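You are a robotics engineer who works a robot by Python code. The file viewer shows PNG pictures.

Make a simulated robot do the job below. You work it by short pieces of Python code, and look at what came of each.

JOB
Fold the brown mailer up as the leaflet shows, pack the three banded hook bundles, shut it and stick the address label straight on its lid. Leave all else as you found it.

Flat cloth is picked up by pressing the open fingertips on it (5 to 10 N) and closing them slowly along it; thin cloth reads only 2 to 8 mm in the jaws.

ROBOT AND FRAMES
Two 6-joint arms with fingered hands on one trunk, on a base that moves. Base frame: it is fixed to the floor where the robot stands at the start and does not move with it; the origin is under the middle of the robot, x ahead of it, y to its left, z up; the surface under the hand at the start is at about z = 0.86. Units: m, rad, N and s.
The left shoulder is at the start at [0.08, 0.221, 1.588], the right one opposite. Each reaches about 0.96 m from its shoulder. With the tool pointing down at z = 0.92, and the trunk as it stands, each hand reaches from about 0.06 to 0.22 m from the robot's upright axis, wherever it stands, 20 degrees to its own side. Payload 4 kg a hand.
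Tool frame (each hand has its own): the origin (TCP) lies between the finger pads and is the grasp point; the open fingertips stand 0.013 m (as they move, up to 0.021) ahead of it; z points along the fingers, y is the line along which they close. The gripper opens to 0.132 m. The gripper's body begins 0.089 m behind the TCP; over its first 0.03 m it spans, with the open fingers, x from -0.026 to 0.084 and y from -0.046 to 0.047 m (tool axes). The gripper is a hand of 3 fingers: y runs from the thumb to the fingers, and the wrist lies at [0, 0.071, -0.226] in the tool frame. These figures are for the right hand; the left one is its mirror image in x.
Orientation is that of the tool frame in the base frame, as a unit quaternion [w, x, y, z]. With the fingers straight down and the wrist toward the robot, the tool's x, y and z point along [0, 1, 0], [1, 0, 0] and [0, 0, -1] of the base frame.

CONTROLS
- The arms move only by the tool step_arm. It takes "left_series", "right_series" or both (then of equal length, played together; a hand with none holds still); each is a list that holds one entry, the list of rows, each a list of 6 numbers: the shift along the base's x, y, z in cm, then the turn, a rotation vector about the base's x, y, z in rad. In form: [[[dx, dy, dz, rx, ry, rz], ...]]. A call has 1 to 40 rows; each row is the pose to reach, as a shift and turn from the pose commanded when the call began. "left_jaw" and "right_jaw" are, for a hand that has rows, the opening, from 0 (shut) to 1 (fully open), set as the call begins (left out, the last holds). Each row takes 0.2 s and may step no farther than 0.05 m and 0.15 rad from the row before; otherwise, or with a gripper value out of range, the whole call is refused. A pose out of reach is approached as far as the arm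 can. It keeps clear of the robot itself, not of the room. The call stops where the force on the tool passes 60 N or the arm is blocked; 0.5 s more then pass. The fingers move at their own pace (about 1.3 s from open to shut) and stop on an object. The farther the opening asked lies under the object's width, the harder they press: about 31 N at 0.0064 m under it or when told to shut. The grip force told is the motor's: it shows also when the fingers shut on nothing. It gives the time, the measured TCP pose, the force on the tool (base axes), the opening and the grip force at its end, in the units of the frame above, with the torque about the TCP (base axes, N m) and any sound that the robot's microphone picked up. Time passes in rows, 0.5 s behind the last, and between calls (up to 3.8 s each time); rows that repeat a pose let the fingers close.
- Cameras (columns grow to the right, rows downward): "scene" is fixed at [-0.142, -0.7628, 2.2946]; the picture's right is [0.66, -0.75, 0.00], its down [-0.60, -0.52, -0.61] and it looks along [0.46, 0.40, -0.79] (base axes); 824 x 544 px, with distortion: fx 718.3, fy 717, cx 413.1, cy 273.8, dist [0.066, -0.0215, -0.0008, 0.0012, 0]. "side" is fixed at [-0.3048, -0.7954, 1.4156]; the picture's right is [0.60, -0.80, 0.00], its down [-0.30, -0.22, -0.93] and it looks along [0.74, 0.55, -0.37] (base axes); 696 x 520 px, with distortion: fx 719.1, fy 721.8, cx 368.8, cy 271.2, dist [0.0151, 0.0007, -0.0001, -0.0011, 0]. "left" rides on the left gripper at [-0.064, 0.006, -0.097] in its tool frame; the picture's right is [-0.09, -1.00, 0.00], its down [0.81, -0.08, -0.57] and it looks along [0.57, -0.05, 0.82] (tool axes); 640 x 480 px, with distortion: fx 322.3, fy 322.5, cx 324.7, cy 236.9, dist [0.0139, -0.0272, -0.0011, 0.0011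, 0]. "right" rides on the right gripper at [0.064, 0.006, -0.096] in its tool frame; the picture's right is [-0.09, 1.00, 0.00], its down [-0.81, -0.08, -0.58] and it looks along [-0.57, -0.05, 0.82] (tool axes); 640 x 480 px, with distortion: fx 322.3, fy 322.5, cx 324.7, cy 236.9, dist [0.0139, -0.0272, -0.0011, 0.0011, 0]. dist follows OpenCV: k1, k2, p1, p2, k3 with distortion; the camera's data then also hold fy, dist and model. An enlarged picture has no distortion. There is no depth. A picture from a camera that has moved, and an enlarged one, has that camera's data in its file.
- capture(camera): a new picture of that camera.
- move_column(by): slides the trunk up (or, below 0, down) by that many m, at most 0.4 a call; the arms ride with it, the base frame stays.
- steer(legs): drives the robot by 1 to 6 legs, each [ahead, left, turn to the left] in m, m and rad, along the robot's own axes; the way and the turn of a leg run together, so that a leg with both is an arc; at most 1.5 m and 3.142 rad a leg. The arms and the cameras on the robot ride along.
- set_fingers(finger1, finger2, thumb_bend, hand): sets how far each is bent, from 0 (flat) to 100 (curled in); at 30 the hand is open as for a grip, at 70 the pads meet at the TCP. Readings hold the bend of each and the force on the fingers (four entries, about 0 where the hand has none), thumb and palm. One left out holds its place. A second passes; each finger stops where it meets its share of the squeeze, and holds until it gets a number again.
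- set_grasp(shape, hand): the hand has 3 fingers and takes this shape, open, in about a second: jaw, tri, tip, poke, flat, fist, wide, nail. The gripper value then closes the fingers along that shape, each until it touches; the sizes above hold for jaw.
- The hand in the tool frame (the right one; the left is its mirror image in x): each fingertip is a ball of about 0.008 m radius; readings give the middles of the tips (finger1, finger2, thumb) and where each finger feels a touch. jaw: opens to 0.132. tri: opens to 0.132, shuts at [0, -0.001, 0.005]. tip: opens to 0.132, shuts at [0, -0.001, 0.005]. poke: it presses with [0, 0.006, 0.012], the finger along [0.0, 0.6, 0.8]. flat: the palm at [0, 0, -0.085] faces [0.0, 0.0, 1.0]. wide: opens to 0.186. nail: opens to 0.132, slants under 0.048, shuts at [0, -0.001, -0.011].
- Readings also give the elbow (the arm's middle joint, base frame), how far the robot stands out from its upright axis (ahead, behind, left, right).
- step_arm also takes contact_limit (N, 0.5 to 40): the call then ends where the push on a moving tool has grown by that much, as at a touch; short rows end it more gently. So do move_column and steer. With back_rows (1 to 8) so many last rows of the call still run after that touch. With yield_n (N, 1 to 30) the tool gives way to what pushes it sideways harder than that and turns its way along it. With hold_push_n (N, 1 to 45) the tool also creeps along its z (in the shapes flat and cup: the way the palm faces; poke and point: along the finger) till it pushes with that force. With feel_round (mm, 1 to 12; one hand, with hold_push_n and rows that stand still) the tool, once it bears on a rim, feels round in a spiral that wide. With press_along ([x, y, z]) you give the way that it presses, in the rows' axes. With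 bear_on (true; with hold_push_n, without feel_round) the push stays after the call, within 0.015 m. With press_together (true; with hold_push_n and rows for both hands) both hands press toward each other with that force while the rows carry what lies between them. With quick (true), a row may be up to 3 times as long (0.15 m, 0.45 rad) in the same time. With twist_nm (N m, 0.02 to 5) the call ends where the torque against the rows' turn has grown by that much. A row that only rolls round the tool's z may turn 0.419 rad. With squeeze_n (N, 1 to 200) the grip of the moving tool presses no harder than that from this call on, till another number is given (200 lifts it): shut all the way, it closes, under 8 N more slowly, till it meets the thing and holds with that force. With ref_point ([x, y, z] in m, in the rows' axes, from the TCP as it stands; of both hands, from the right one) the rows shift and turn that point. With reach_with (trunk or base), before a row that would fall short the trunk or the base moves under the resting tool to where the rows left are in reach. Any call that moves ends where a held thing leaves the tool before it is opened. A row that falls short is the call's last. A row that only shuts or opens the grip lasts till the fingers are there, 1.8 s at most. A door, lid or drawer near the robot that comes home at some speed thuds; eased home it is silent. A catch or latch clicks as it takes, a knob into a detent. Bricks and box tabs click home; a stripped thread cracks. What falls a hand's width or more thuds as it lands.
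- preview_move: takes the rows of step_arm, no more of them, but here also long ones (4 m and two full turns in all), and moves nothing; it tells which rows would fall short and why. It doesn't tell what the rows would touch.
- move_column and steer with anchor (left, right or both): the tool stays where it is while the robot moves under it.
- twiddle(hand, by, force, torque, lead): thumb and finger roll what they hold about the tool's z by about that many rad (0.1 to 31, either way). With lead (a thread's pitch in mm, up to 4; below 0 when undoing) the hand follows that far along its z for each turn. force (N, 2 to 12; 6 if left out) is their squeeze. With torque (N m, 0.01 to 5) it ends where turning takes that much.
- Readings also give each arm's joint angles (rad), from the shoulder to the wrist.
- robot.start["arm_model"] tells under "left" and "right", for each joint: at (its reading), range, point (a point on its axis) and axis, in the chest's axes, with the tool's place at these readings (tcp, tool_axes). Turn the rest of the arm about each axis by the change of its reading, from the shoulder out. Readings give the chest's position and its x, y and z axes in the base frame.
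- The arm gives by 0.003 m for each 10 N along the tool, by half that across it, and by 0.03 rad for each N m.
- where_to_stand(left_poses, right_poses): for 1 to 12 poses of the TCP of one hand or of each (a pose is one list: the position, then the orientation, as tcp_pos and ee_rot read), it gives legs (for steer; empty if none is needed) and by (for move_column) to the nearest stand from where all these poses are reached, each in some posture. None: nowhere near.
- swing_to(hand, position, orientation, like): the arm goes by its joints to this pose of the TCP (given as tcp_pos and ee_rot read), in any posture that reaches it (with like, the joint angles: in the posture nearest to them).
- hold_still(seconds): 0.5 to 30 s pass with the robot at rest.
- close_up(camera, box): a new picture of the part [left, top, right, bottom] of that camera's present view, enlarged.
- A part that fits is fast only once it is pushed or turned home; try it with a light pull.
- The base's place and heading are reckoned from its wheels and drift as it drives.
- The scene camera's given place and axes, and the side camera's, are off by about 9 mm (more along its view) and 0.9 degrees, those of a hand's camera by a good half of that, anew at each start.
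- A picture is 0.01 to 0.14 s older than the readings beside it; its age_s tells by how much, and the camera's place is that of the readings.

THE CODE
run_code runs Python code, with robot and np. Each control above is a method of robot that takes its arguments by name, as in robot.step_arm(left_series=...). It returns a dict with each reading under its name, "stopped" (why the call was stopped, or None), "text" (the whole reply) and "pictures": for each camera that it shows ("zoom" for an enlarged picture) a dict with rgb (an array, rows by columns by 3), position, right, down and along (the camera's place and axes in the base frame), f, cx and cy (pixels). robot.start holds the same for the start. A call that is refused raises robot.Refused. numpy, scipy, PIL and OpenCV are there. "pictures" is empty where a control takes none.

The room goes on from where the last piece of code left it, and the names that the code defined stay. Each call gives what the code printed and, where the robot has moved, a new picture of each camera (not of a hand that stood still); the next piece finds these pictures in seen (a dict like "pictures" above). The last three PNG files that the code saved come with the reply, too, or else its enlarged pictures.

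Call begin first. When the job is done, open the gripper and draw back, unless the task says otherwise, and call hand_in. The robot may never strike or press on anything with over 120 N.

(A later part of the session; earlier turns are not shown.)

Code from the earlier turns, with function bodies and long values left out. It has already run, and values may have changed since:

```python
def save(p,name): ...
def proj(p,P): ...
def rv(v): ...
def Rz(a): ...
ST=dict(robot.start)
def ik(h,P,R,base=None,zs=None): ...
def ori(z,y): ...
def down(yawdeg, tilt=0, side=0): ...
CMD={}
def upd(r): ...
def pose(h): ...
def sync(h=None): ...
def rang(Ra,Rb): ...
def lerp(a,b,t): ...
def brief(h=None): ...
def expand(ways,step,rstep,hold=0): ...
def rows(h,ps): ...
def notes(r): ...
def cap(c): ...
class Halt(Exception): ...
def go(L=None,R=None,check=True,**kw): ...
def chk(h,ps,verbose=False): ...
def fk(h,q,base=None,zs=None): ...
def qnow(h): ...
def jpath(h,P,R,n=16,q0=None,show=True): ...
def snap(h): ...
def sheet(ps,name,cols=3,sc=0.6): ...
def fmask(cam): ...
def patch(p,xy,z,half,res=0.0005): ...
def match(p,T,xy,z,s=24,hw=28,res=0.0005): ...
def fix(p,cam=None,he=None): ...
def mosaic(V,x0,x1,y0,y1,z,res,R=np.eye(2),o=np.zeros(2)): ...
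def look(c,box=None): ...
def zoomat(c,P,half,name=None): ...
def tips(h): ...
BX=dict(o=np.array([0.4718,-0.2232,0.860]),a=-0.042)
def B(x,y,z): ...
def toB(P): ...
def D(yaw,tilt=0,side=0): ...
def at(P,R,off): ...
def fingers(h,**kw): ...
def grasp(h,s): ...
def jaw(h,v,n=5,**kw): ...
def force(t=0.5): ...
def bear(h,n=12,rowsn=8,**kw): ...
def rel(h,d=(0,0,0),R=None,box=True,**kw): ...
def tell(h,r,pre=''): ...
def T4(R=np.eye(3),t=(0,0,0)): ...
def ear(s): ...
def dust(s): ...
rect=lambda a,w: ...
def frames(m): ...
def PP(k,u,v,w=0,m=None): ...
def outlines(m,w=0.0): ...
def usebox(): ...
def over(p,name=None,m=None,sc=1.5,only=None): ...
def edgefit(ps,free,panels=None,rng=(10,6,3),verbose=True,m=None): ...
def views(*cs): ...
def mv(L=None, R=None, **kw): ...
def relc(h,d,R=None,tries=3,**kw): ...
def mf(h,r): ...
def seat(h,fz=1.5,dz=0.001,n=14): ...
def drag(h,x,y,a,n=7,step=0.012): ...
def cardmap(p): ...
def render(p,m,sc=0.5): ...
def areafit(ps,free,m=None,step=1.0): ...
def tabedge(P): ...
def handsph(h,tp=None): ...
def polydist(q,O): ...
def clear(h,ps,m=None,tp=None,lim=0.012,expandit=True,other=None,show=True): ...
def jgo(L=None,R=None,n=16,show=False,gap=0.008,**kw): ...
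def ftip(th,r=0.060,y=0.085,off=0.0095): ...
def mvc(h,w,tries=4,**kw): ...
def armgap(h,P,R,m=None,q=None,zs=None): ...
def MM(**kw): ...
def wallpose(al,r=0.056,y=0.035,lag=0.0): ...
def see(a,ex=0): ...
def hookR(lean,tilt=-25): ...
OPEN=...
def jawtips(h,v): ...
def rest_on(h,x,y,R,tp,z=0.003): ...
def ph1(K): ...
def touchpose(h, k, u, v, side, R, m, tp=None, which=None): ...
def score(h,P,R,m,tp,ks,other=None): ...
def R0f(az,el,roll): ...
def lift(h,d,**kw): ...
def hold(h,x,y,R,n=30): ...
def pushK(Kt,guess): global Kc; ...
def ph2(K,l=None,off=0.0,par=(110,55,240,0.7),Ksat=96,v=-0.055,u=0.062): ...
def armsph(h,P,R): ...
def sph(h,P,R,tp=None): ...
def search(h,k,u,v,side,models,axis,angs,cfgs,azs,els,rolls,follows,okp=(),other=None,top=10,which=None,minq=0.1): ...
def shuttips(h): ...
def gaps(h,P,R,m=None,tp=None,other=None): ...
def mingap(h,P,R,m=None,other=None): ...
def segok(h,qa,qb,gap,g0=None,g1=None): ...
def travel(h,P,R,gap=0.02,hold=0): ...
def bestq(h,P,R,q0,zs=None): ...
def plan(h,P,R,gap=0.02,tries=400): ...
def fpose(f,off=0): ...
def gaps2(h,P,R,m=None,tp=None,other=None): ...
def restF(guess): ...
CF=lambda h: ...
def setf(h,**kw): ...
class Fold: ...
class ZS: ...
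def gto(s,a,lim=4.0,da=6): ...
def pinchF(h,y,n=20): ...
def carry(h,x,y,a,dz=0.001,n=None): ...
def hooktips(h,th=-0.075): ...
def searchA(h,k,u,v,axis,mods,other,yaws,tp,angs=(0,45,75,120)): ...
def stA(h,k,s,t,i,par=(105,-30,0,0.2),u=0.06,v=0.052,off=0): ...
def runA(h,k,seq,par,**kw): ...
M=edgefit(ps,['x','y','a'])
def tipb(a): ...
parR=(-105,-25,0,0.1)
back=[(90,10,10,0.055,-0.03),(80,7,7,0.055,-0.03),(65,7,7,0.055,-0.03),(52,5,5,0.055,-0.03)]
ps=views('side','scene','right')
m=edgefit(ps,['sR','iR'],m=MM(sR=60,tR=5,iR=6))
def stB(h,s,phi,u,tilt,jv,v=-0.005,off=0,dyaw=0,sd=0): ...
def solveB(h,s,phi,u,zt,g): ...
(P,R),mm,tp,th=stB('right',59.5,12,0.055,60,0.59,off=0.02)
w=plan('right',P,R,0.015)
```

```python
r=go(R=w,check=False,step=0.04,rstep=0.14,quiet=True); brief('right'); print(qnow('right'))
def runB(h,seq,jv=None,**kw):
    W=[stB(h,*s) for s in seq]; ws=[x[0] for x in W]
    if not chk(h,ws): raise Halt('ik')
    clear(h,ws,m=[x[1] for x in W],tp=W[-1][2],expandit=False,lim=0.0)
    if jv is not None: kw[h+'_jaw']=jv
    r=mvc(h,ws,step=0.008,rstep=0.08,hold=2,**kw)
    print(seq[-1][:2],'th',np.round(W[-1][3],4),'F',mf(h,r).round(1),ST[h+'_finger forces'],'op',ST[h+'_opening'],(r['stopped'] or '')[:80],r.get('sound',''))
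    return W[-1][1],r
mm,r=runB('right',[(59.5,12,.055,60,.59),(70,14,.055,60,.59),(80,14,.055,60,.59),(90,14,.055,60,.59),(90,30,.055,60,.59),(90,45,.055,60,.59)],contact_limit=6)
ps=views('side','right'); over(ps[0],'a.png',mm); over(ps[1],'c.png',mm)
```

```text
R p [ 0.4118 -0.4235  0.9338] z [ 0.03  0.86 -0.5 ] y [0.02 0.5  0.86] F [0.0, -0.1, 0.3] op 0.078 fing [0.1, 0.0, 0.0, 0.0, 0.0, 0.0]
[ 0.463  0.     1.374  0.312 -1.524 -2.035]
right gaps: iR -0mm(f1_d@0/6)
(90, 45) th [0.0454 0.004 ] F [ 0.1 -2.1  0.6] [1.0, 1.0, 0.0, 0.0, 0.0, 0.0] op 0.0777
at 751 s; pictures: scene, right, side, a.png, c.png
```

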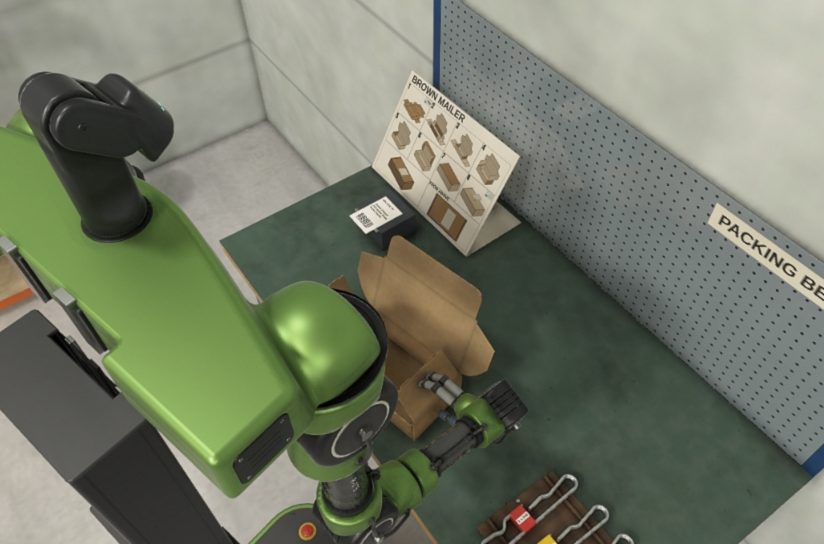

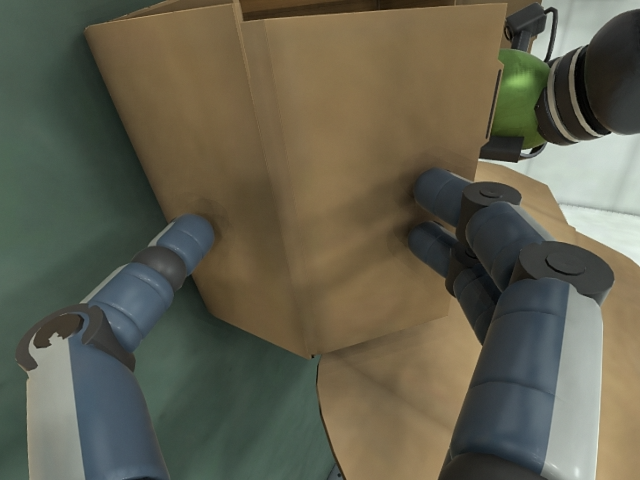

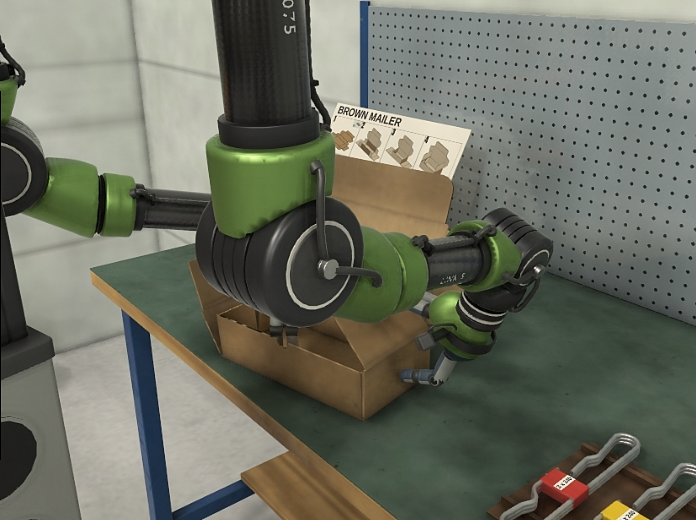

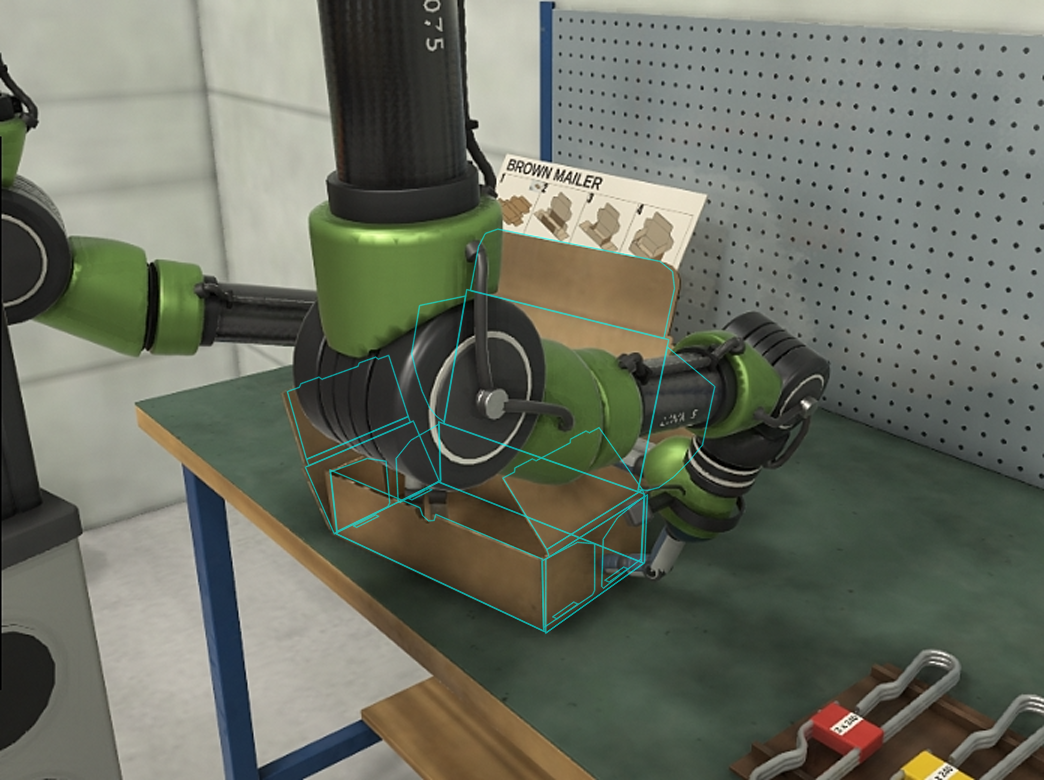

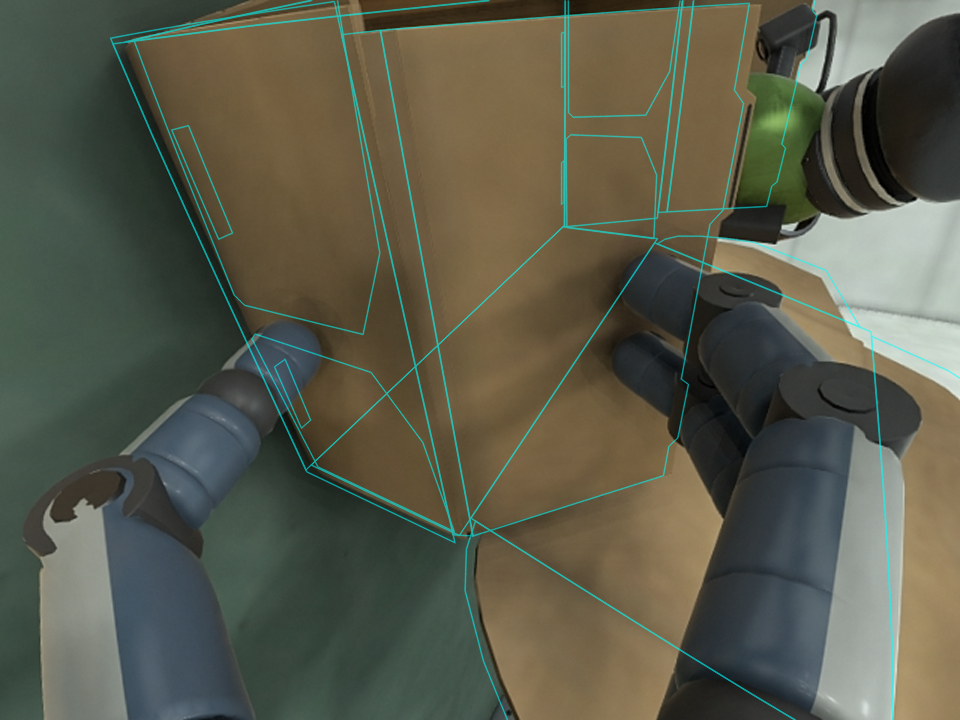

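```python
print(CMD['right'][0]-pose('right')[0], rang(CMD['right'][1],pose('right')[1]))
m=edgefit([ps[1]],['x','y','z','sR','iR'],m=mm,panels=['sR','iR','tR','dR'],rng=(14,8,4,3))
over(ps[1],'c.png',m)
for i,t in enumerate(ST['right_fingertips']): print(proj(ps[1],tips('right')[i])*1.5)
```

```text
[0.0011 0.0014 0.0037] 0.004658458000483986
{'x': 0.4267, 'y': -0.1665, 'z': 0.0028, 'sR': 91.1, 'iR': 21.7} n [39] med 0.46
[[646.9191 276.6311]]
[[635.7275 359.195 ]]
[[275.9357 353.236 ]]
at 751 s; pictures: c.png
```

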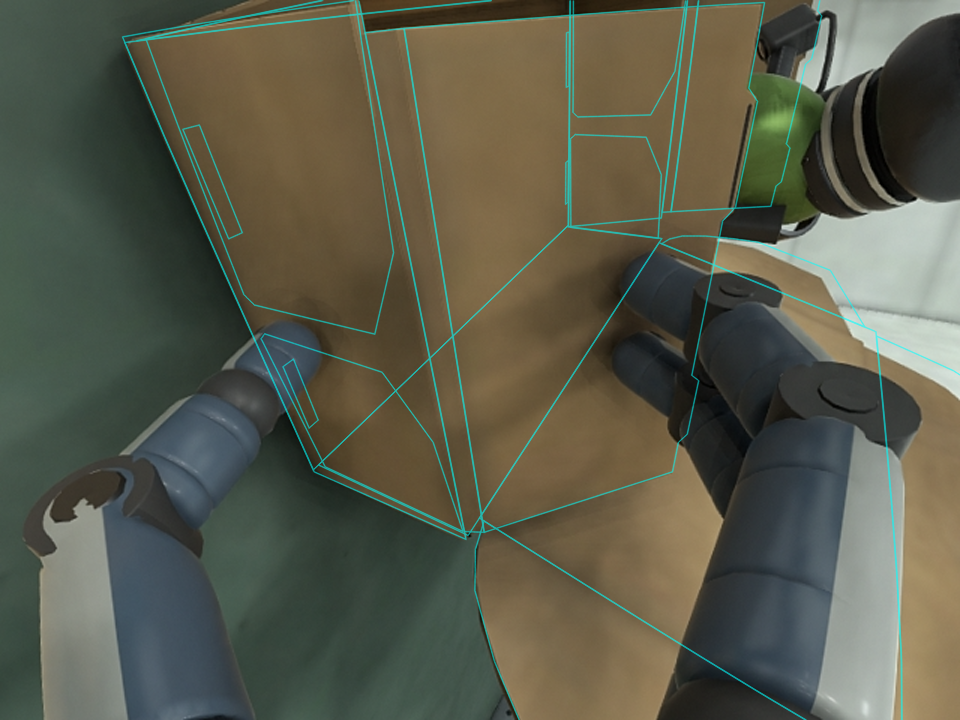

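```python
sync('right'); M.update(y=-0.167,z=0.002); usebox()
def stepB(h,phi,u,zt,g,s=90,tmin=12,lim=8,**kw):
    tl,jv=solveB(h,s,phi,u,zt,g)
    if tl<tmin:
        from scipy.optimize import brentq
        tl=tmin; jv=brentq(lambda j:stB(h,s,phi,u,tl,j)[3][1]-g,-0.2,1)
    jv=float(np.clip(jv,0,1))
    return runB(h,[(s,phi,u,tl,jv)],jv=jv,contact_limit=lim,**kw)
for a in [(60,.055,.045,.004),(75,.055,.042,.003),(90,.055,.04,.003)]:
    mm,r=stepB('right',*a,squeeze_n=10)
    if r['stopped']: break
ps=views('side','right'); over(ps[0],'a.png',mm); over(ps[1],'c.png',mm)
```

```text
right gaps: iR -0mm(f1_d@0/1)
(90, 60) th [0.045 0.004] F [-0.2 -1.5  1.4] [1.8, 0.1, 0.0, 0.0, 0.0, 0.1] op 0.0777  
right gaps: clear
(90, 75) th [0.042 0.003] F [ 0.  -1.2  1.5] [0.5, 1.2, 0.1, 0.1, 0.0, 0.0] op 0.0763  
right gaps: clear
(90, 90) th [0.04  0.003] F [ 0.  -1.   1.1] [0.8, 0.7, 0.1, 0.0, 0.1, 0.0] op 0.0713
at 755 s; pictures: scene, right, side, a.png, c.png
```

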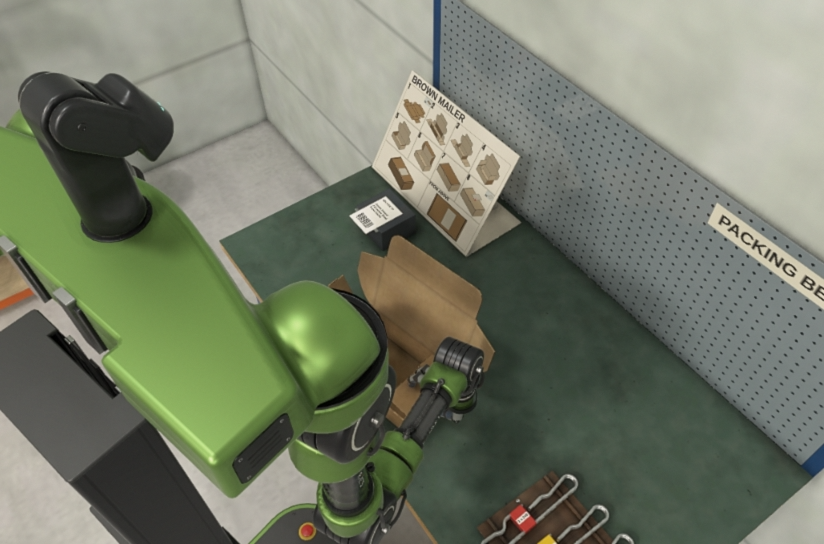

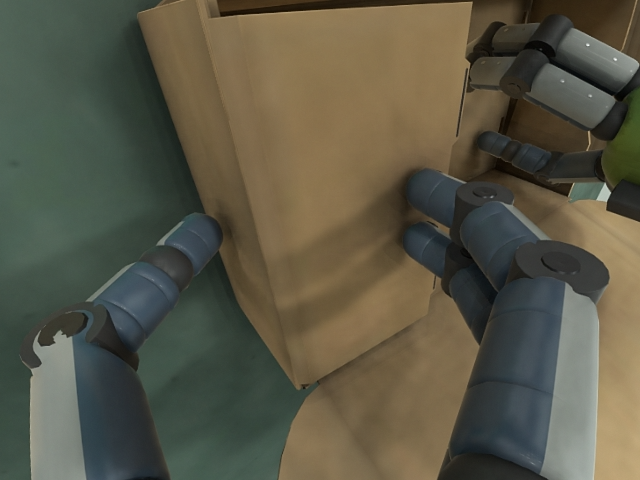

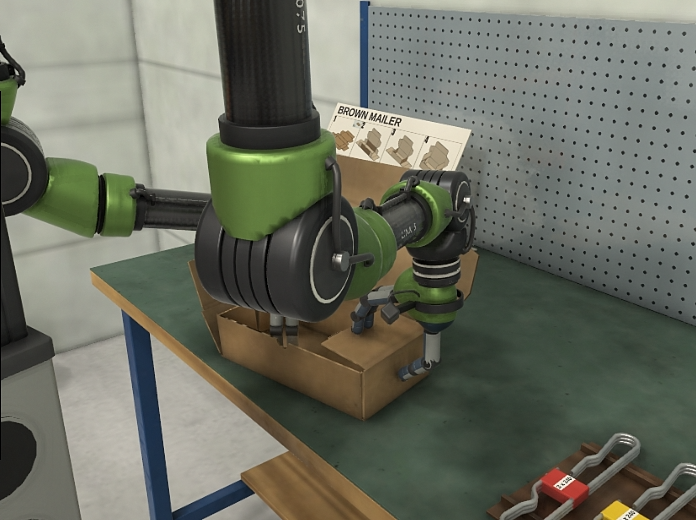

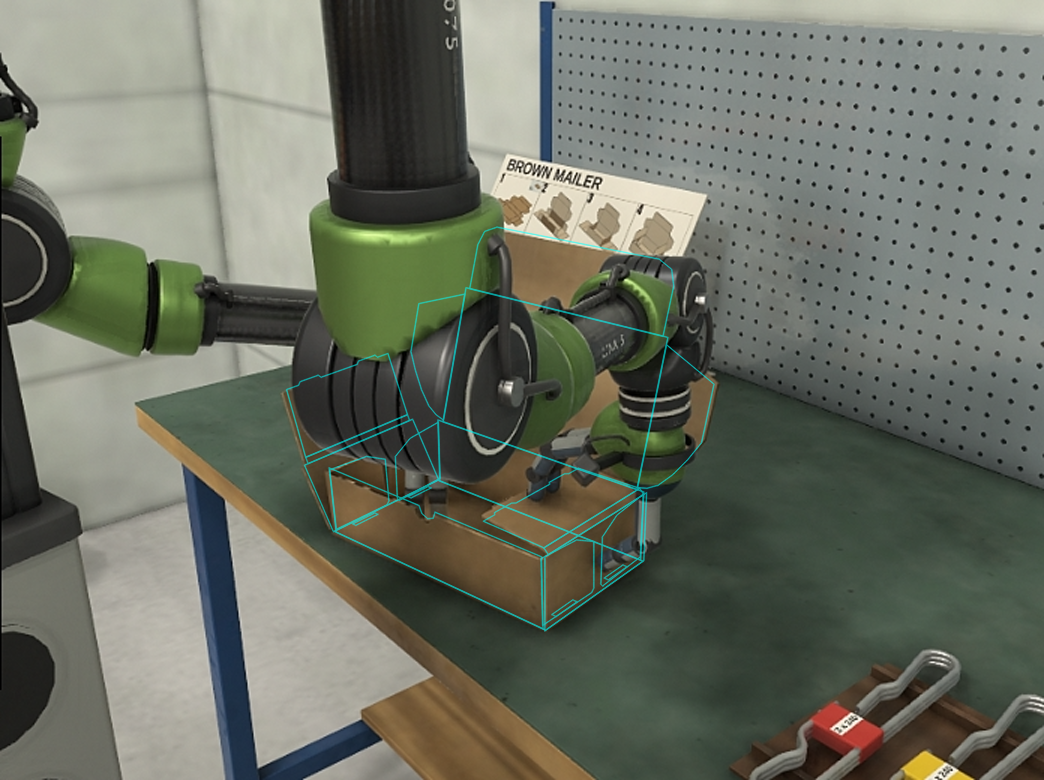

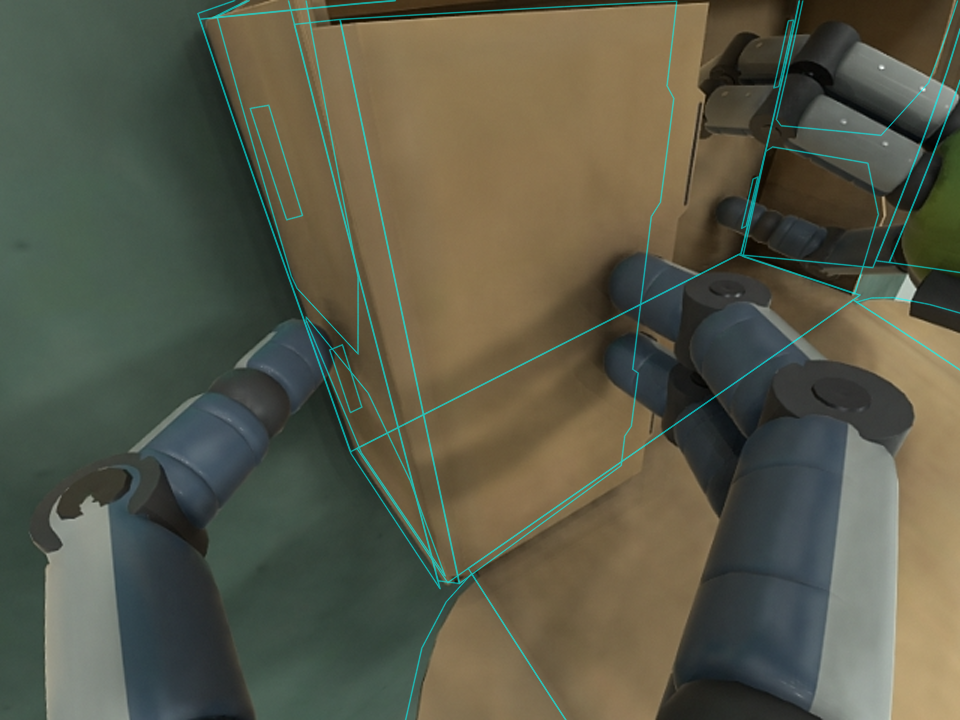

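```python
for a in [(105,.057,.038,.002),(120,.055,.036,.002)]:
    mm,r=stepB('right',*a,lim=5)
    if r['stopped']: break
zoomat('side',B(-0.05,-0.11,0.06),0.09,'a.png')
ps=views('right'); m=edgefit(ps,['sR','tR','iR'],m=mm,panels=['sR','iR','tR'],rng=(18,8,4,3)); over(ps[0],'c.png',m)
```

```text
right gaps: clear
(90, 105) th [0.038 0.002] F [-0.1 -0.9  1.8] [0.7, 0.6, 0.0, 0.0, 0.1, 0.0] op 0.0665  
right gaps: clear
(90, 120) th [0.036 0.002] F [ 0.4 -0.8  1.6] [0.8, 0.8, 0.0, 0.1, 2.0, 0.0] op 0.0517  
{'sR': 90.6, 'tR': -1.3, 'iR': 113.5} n [66] med 1.44
at 758 s; pictures: scene, right, side, a.png, c.png
```

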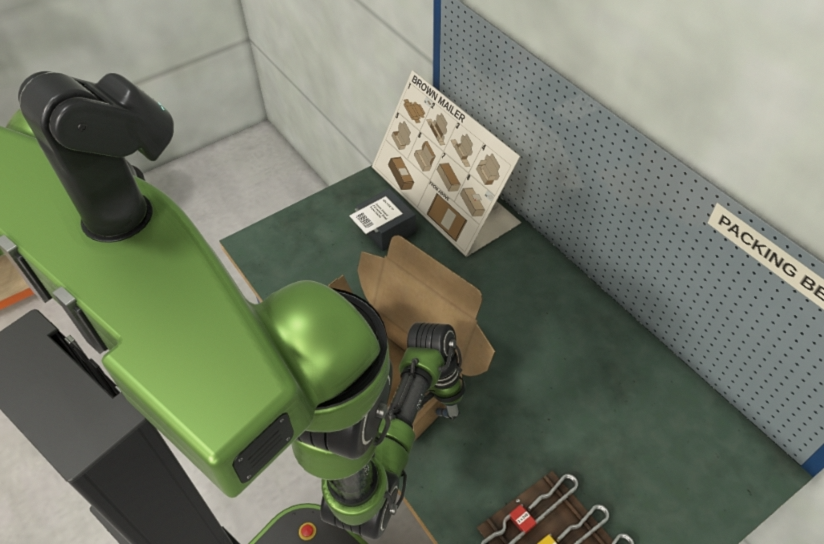

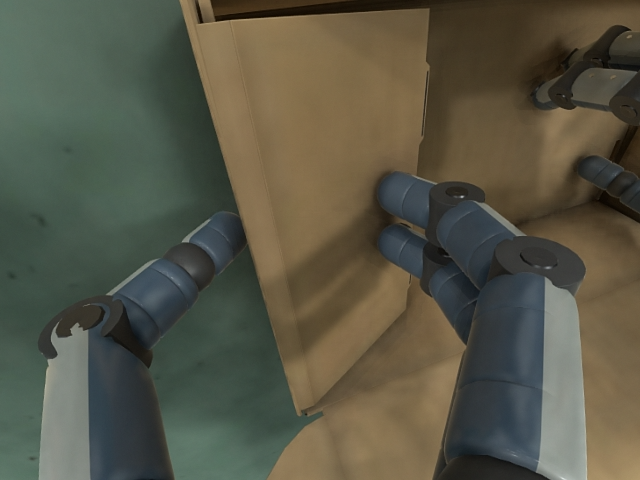

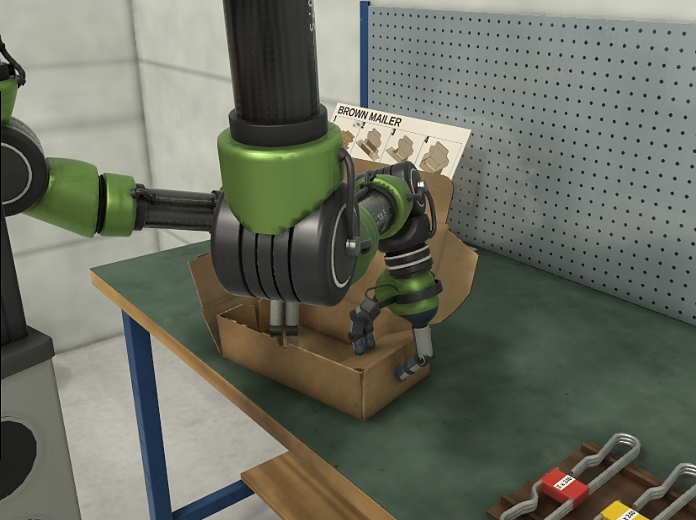

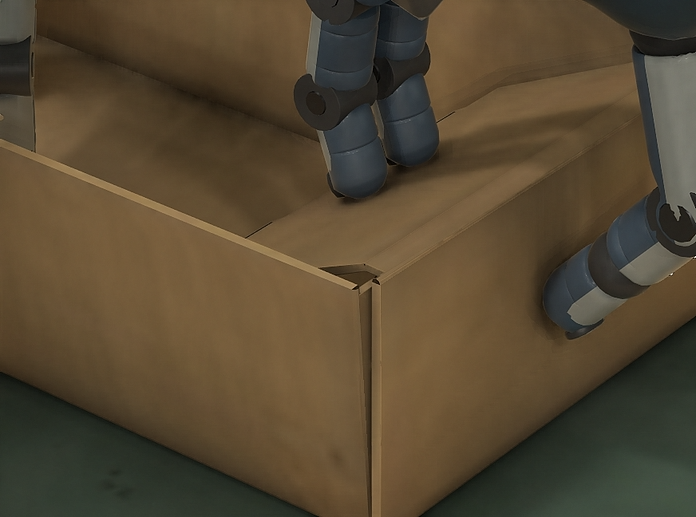

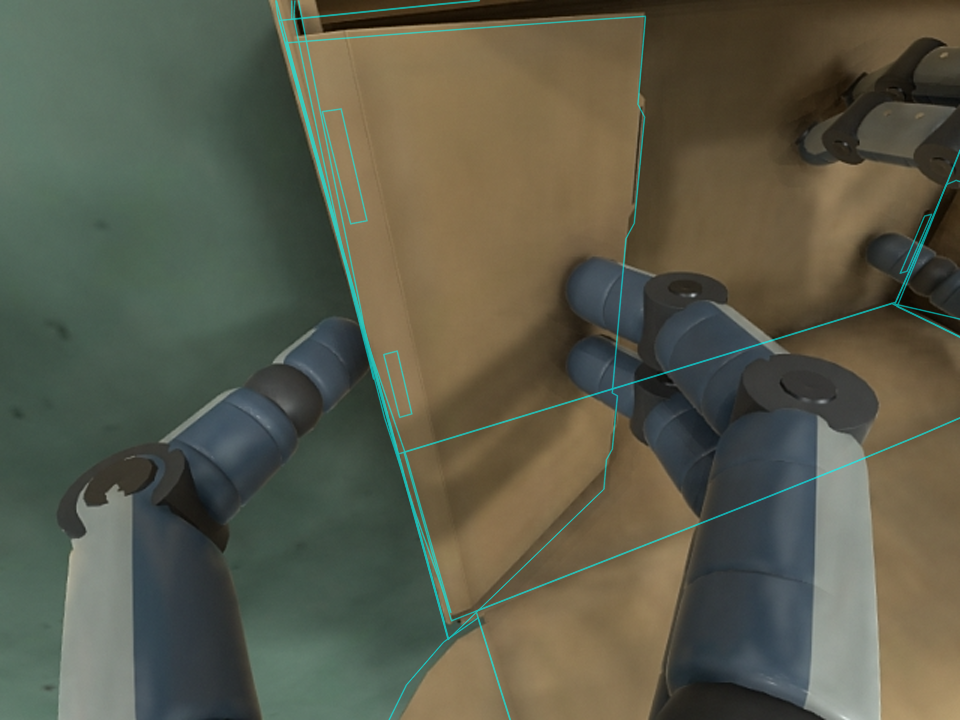

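```python
def stB(h,s,phi,u,tilt,jv,v=-0.005,off=0,dyaw=0,sd=0):
    S='L' if h=='left' else 'R'; sg=-1 if h=='left' else 1
    t=min(phi*0.72,90)
    mm=MM(**{'s'+S:s,'t'+S:t,'i'+S:phi-t}); R=D(sg*(90+dyaw),tilt,sg*sd); tp=jawtips(h,jv)
    Fr=frames(mm)['i'+S]; P,_=at((Fr@[u,v*sg,-0.0095-off,1])[:3],R,tp[:2].mean(0))
    th=np.linalg.inv(frames(mm)['s'+S])@np.r_[P+R@tp[2],1]
    return (P,R),mm,tp,(th[0],-th[2]-0.0095)
for a in [(132,.052,.036,.001),(145,.05,.035,.001),(156,.048,.034,.001),(165,.046,.034,.001)]:
    mm,r=stepB('right',*a,lim=6)
    print('  left',ST['left_force'], 'hand gap',gaps('right',*pose('right'))['hand'])
    if r['stopped']: break
zoomat('side',B(-0.05,-0.11,0.06),0.09,'a.png')
zoomat('left',B(0,-0.13,0.02),0.1,'b.png');
```

```text
right gaps: iR -0mm(f2_d@0/1), hand 28mm(wrist@0/1)
(90, 132) th [0.035 0.001] F [-0.3 -0.9  2.6] [0.8, 0.8, 0.0, 0.1, 1.3, 0.0] op 0.0436  
  left [-3.4, 2.2, 26.9] hand gap (np.float64(0.02871733203474477), np.str_('wrist'))
right gaps: iR -0mm(f1_d@0/1), hand 30mm(wrist@0/1)
(90, 145) th [0.029 0.001] F [-0.  -1.2  2.5] [1.0, 1.1, 0.0, 0.0, 2.6, 0.0] op 0.0364  
  left [-2.9, 3.5, 27.1] hand gap (np.float64(0.02942147037356826), np.str_('wrist'))
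right gaps: iR -0mm(f2_d@0/1), hand 33mm(wrist@0/1)
(90, 156) th [0.0263 0.001 ] F [ 0.2 -2.2  1.4] [1.0, 1.2, 0.0, 0.0, 3.9, 0.0] op 0.0274  
  left [-2.8, 3.3, 28.8] hand gap (np.float64(0.03252717308152042), np.str_('wrist'))
right gaps: iR -0mm(f2_d@0/1), hand 36mm(wrist@0/1)
(90, 165) th [0.0258 0.001 ] F [ 0.4 -0.   0.2] [3.4, 3.5, 0.0, 0.0, 6.3, 0.0] op 0.0243  
  left [-3.1, 3.4, 27.9] hand gap (np.float64(0.03487252908054006), np.str_('wrist'))
at 764 s; pictures: scene, right, side, a.png, b.png
```

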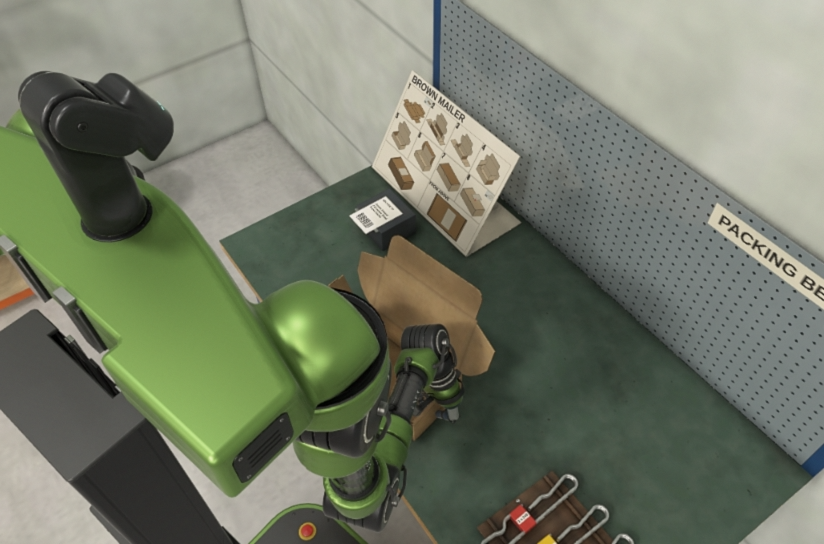

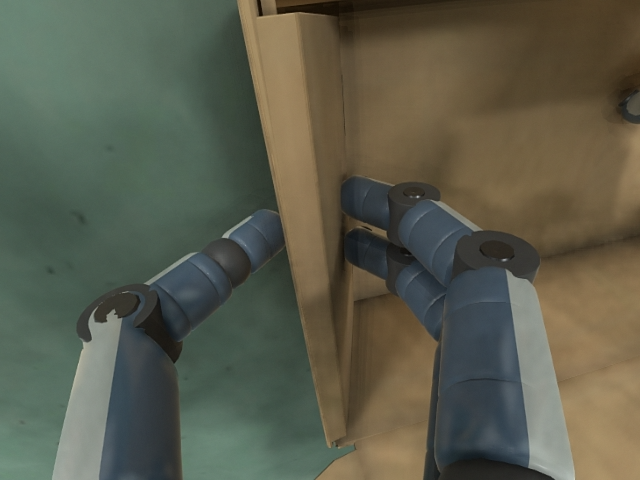

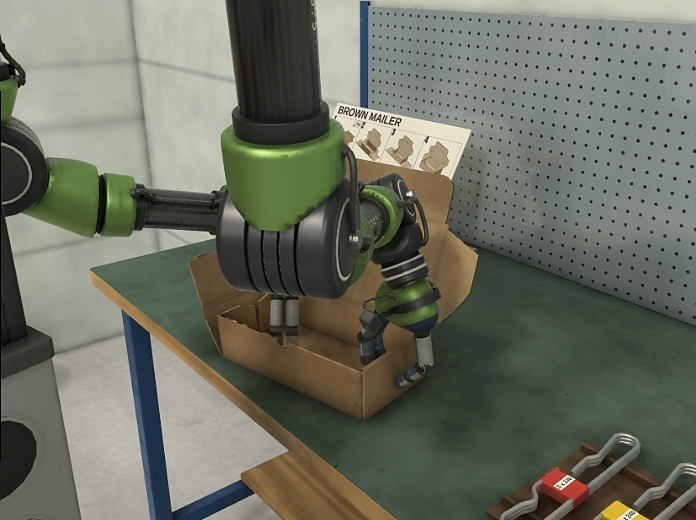

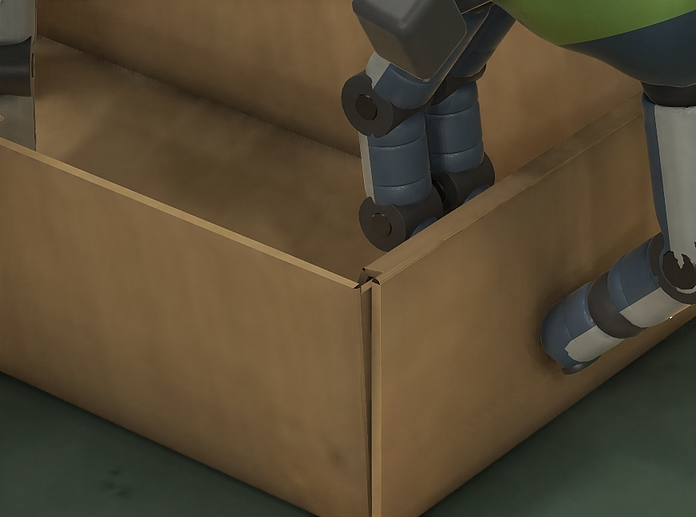

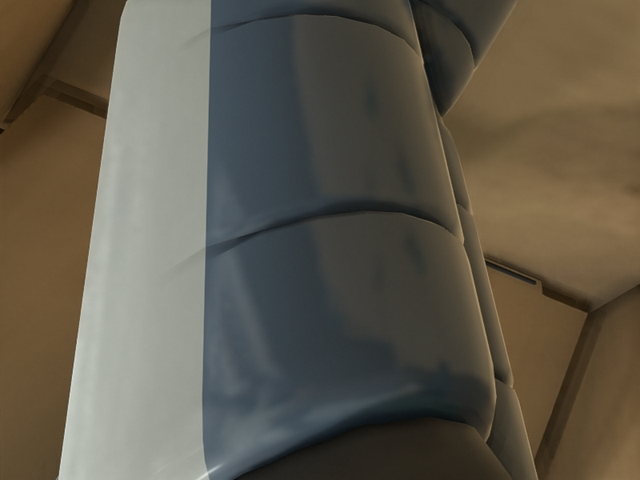

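```python
for a in [(170,.045,.034,.0),(175,.045,.034,.0),(180,.045,.034,-.0005)]:
    mm,r=stepB('right',*a,lim=10,squeeze_n=22,tmin=8)
    print('  left',ST['left_force'], 'hand gap',gaps('right',*pose('right'))['hand'],notes(r)[:300])
    if r['stopped']: break
zoomat('side',B(-0.05,-0.11,0.06),0.09,'a.png')
zoomat('left',B(0,-0.13,0.02),0.14,'b.png');
```

```text
right gaps: eFR -0mm(th_d@0/1), sR -0mm(th_d@0/1), hand 22mm(wrist@0/1)
(90, 170) th [0.0286 0.    ] F [-0.3  2.7 -0.4] [9.5, 10.0, 0.1, 0.0, 15.3, 0.1] op 0.0227  
  left [-3.0, 1.7, 27.4] hand gap (np.float64(0.020200512148786123), np.str_('wrist')) left_mean force: [-3.54, 2.23, 28.01] | left_still pressing with: 28 | left_touch: [[-0.0102, 0.0424, 0.0137], [0.0119, 0.0419, 0.0141], [0.0013, -0.0458, 0.0142]] | right_mean force: [-0.22, 2.67, -0.38] | right_touch: [[0.0113, 0.0119, 0.0048], [-0.0122, 0.0117, 0.0054], [-0.0001, -0.0095, 0.0021]
right gaps: eFR -0mm(th_d@0/1), sR -0mm(th_d@0/1), iR -0mm(f2_d@0/1), hand 23mm(wrist@0/1)
(90, 175) th [0.0278 0.    ] F [-0.9  5.4  0.1] [10.4, 10.5, 0.1, 0.0, 14.3, 0.0] op 0.0226  
  left [-4.1, 1.7, 28.6] hand gap (np.float64(0.020287596046129643), np.str_('wrist')) left_mean force: [-3.18, 1.61, 28.4] | left_still pressing with: 28 | left_touch: [[-0.0108, 0.0421, 0.0139], [0.0123, 0.0421, 0.0145], [0.0015, -0.0464, 0.0148]] | right_mean force: [-0.68, 5.4, 0.12] | right_touch: [[0.0122, 0.0126, 0.0046], [-0.0122, 0.0124, 0.0049], [0.0, -0.0098, 0.0033]] | rig
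right gaps: eFR -0mm(th_d@0/1), sR -0mm(th_d@0/1), hand 25mm(wrist@0/1)
(90, 180) th [ 0.0274 -0.0005] F [-1.5  8.2  0.3] [11.9, 11.7, 0.0, 0.0, 13.8, 0.0] op 0.0227  
  left [-3.1, 0.9, 28.3] hand gap (np.float64(0.02085152402079282), np.str_('wrist')) left_mean force: [-3.38, 0.29, 27.59] | left_still pressing with: 28 | left_touch: [[-0.011, 0.0415, 0.0143], [0.0122, 0.0422, 0.0143], [0.002, -0.0464, 0.0137]] | right_mean force: [-1.19, 8.26, 0.27] | right_touch: [[0.0114, 0.0124, 0.0053], [-0.0119, 0.0135, 0.0049], [0.0, -0.0099, 0.0032]] | rig
at 768 s; pictures: scene, right, side, a.png, b.png
```

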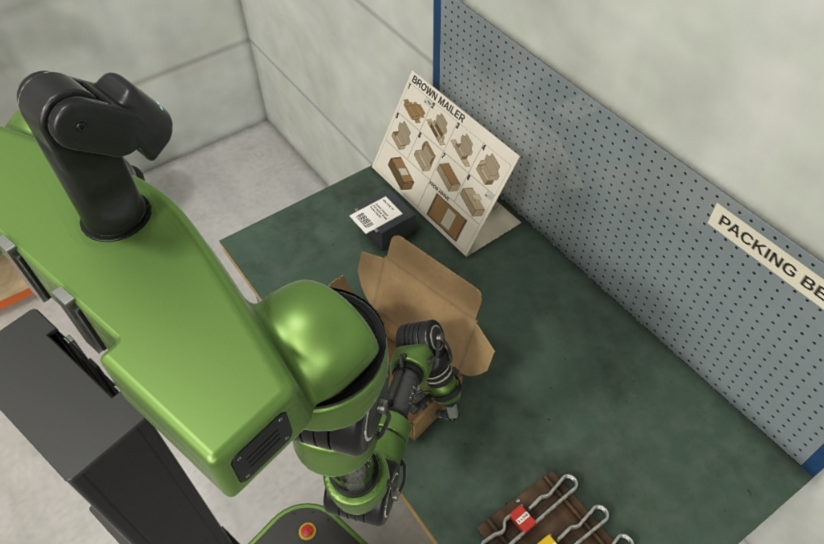

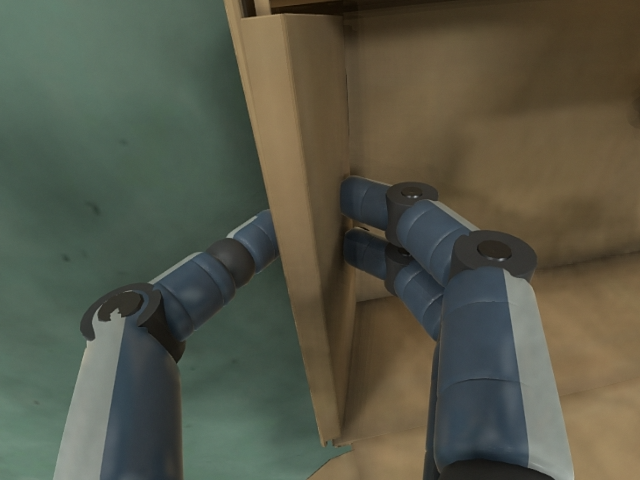

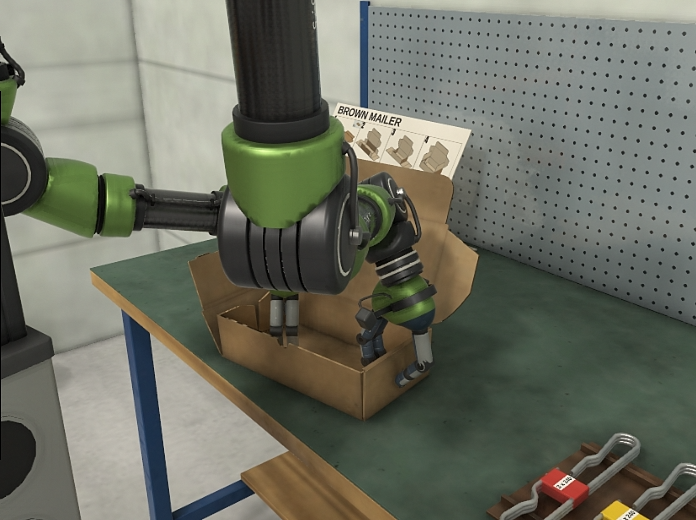

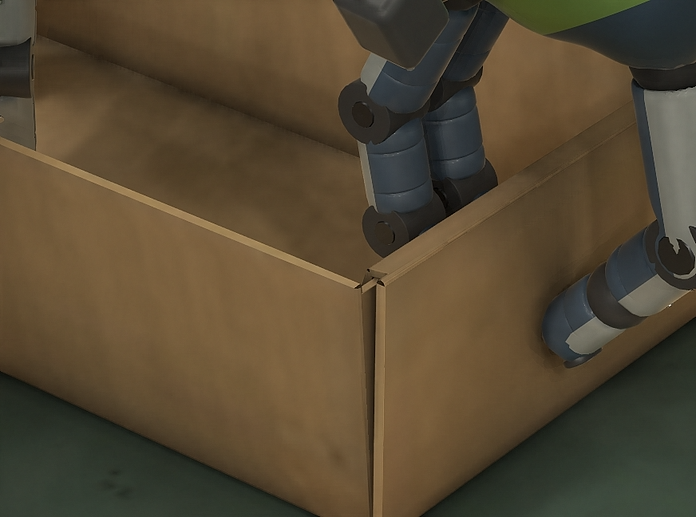

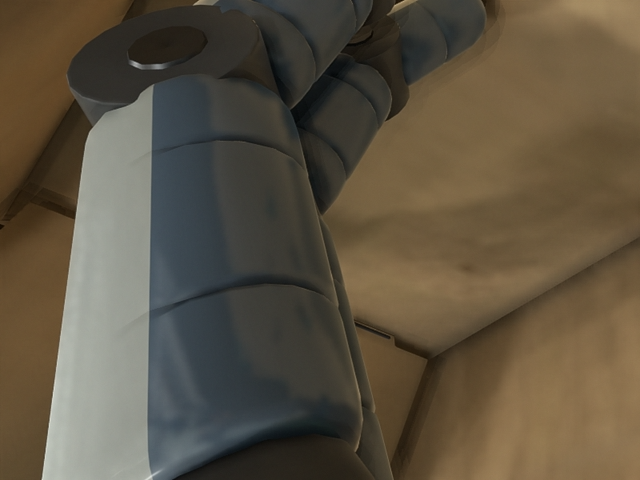

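```python
save(look('left',[330,290,470,395]),'a.png')
zoomat('side',B(-0.075,-0.138,0.072),0.02,'b.png')
save(look('right',[280,380,400,470]),'c.png')
print(ST['right_torque'] if 'right_torque' in ST else [k for k in ST if 'right' in k])
```

```text
['right_tcp_pos', 'right_ee_rot', 'right_force', 'right_ft_torque', 'right_opening', 'right_grip_force', 'right_shape', 'right_bend', 'right_finger forces', 'right_fingertips', 'right_joint angles', 'right_elbow', 'right hand out of reach, approached as far as the arm can', "right joints allow a turn about the tool's z of", 'right_mean force', 'right_touch', 'stopped in row 10 (right hand)', 'stopped in row 2 (right hand)', 'stopped in row 3 (right hand)', 'stopped in row 4 (right hand)', 'stopped in row 5 (right hand)', 'right_still pressing with', 'stopped in row 1 (right hand)']
at 768 s; pictures: a.png, b.png, c.png
```

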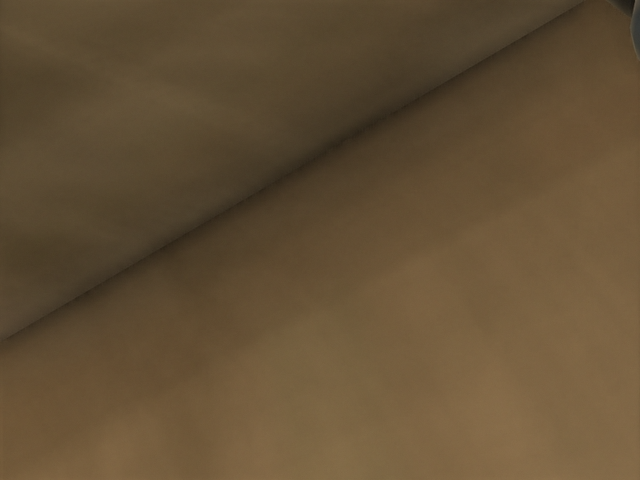

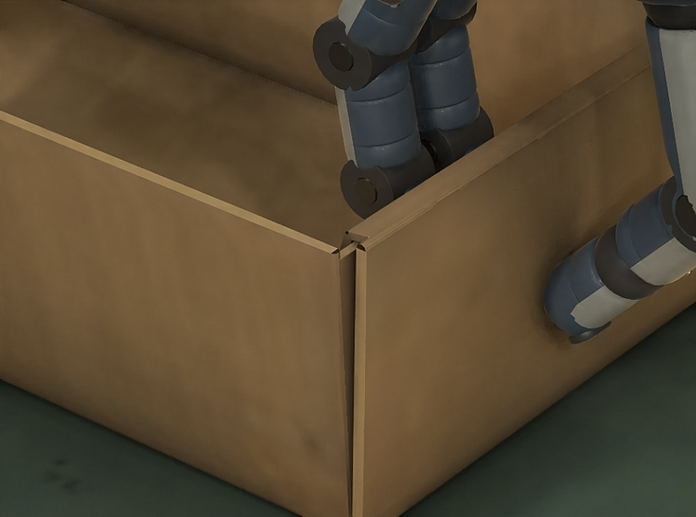

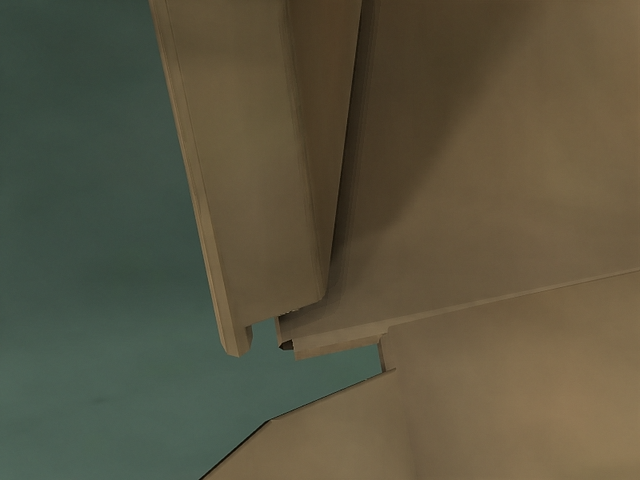

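```python
p=look('left'); print(proj(p,np.array([B(0.04,-0.118,0.003),B(-0.04,-0.118,0.003)])))
u,v=proj(p,B(0.045,-0.118,0.003))[0]
save(look('left',[u-54,v-40,u+54,v+40]),'a.png')
save(look('right',[290,30,410,120]),'b.png')
save(look('right',[300,220,420,310]),'c.png')
```

```text
[[173.5649 412.6106]
 [ 55.8362 362.6493]]
at 768 s; pictures: a.png, b.png, c.png
```

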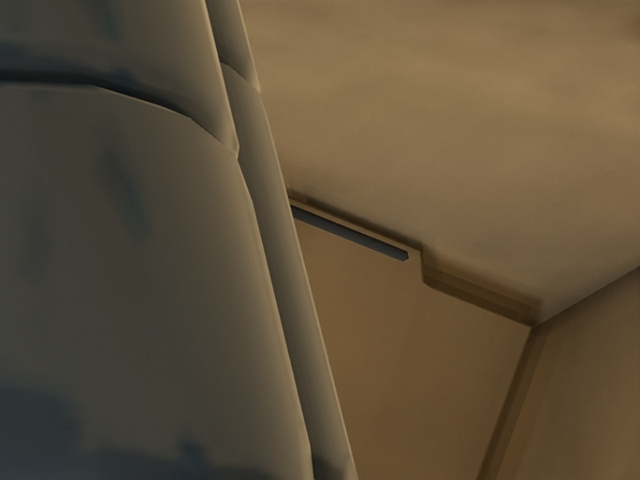

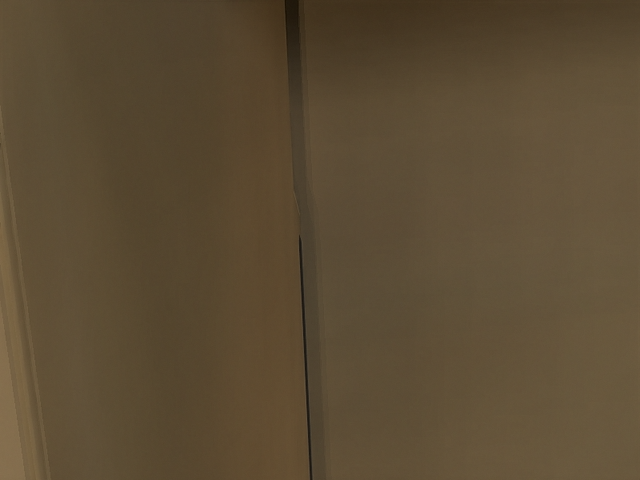

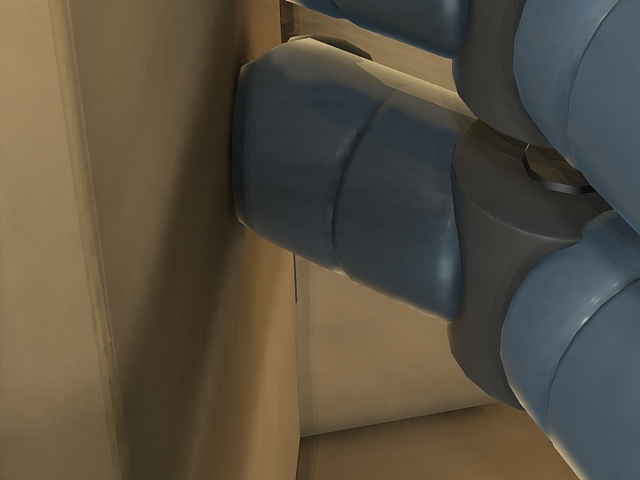

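```python
def rep(h,r): print('op',ST[h+'_opening'],'F',mf(h,r).round(1),'T',ST[h+'_ft_torque'],ST[h+'_finger forces'],(r['stopped'] or '')[:60],'SOUND' if r.get('sound') else '',r.get('sound',''))
r=relc('right',[0,0.002,0],hold=2); rep('right',r)
r=jaw('right',0.0,6,squeeze_n=200); rep('right',r)
if ST['right_opening']>0.018:
    for i in range(2):
        P,R=CMD['right']; T=P+R@np.array(ST['right_fingertips'][2]); Q=rv(Rz(BX['a'])@np.array([1,0,0])*np.radians(4))
        r=mvc('right',(T+Q@(P-T),Q@R),rstep=0.02,hold=2); rep('right',r)
        if ST['right_opening']<0.018: break
```

```text
op 0.0225 F [-1.2  6.8  0. ] T [0.18, 0.02, 0.02] [10.9, 11.4, 0.1, 0.0, 14.7, 0.0]   
op 0.0221 F [-1.   6.1  0.1] T [0.18, -0.02, 0.01] [13.7, 14.8, 0.0, 0.0, 21.9, 0.0]   
op 0.021 F [-0.1  3.1  0.2] T [-0.01, 0.02, -0.02] [11.7, 12.2, 0.1, 0.1, 21.8, 0.0]   
op 0.0156 F [-0.1 -0.8 -0.5] T [-0.07, -0.03, -0.02] [10.0, 11.0, 0.0, 0.0, 23.4, 0.1]
at 773 s; pictures: scene, right, side
```

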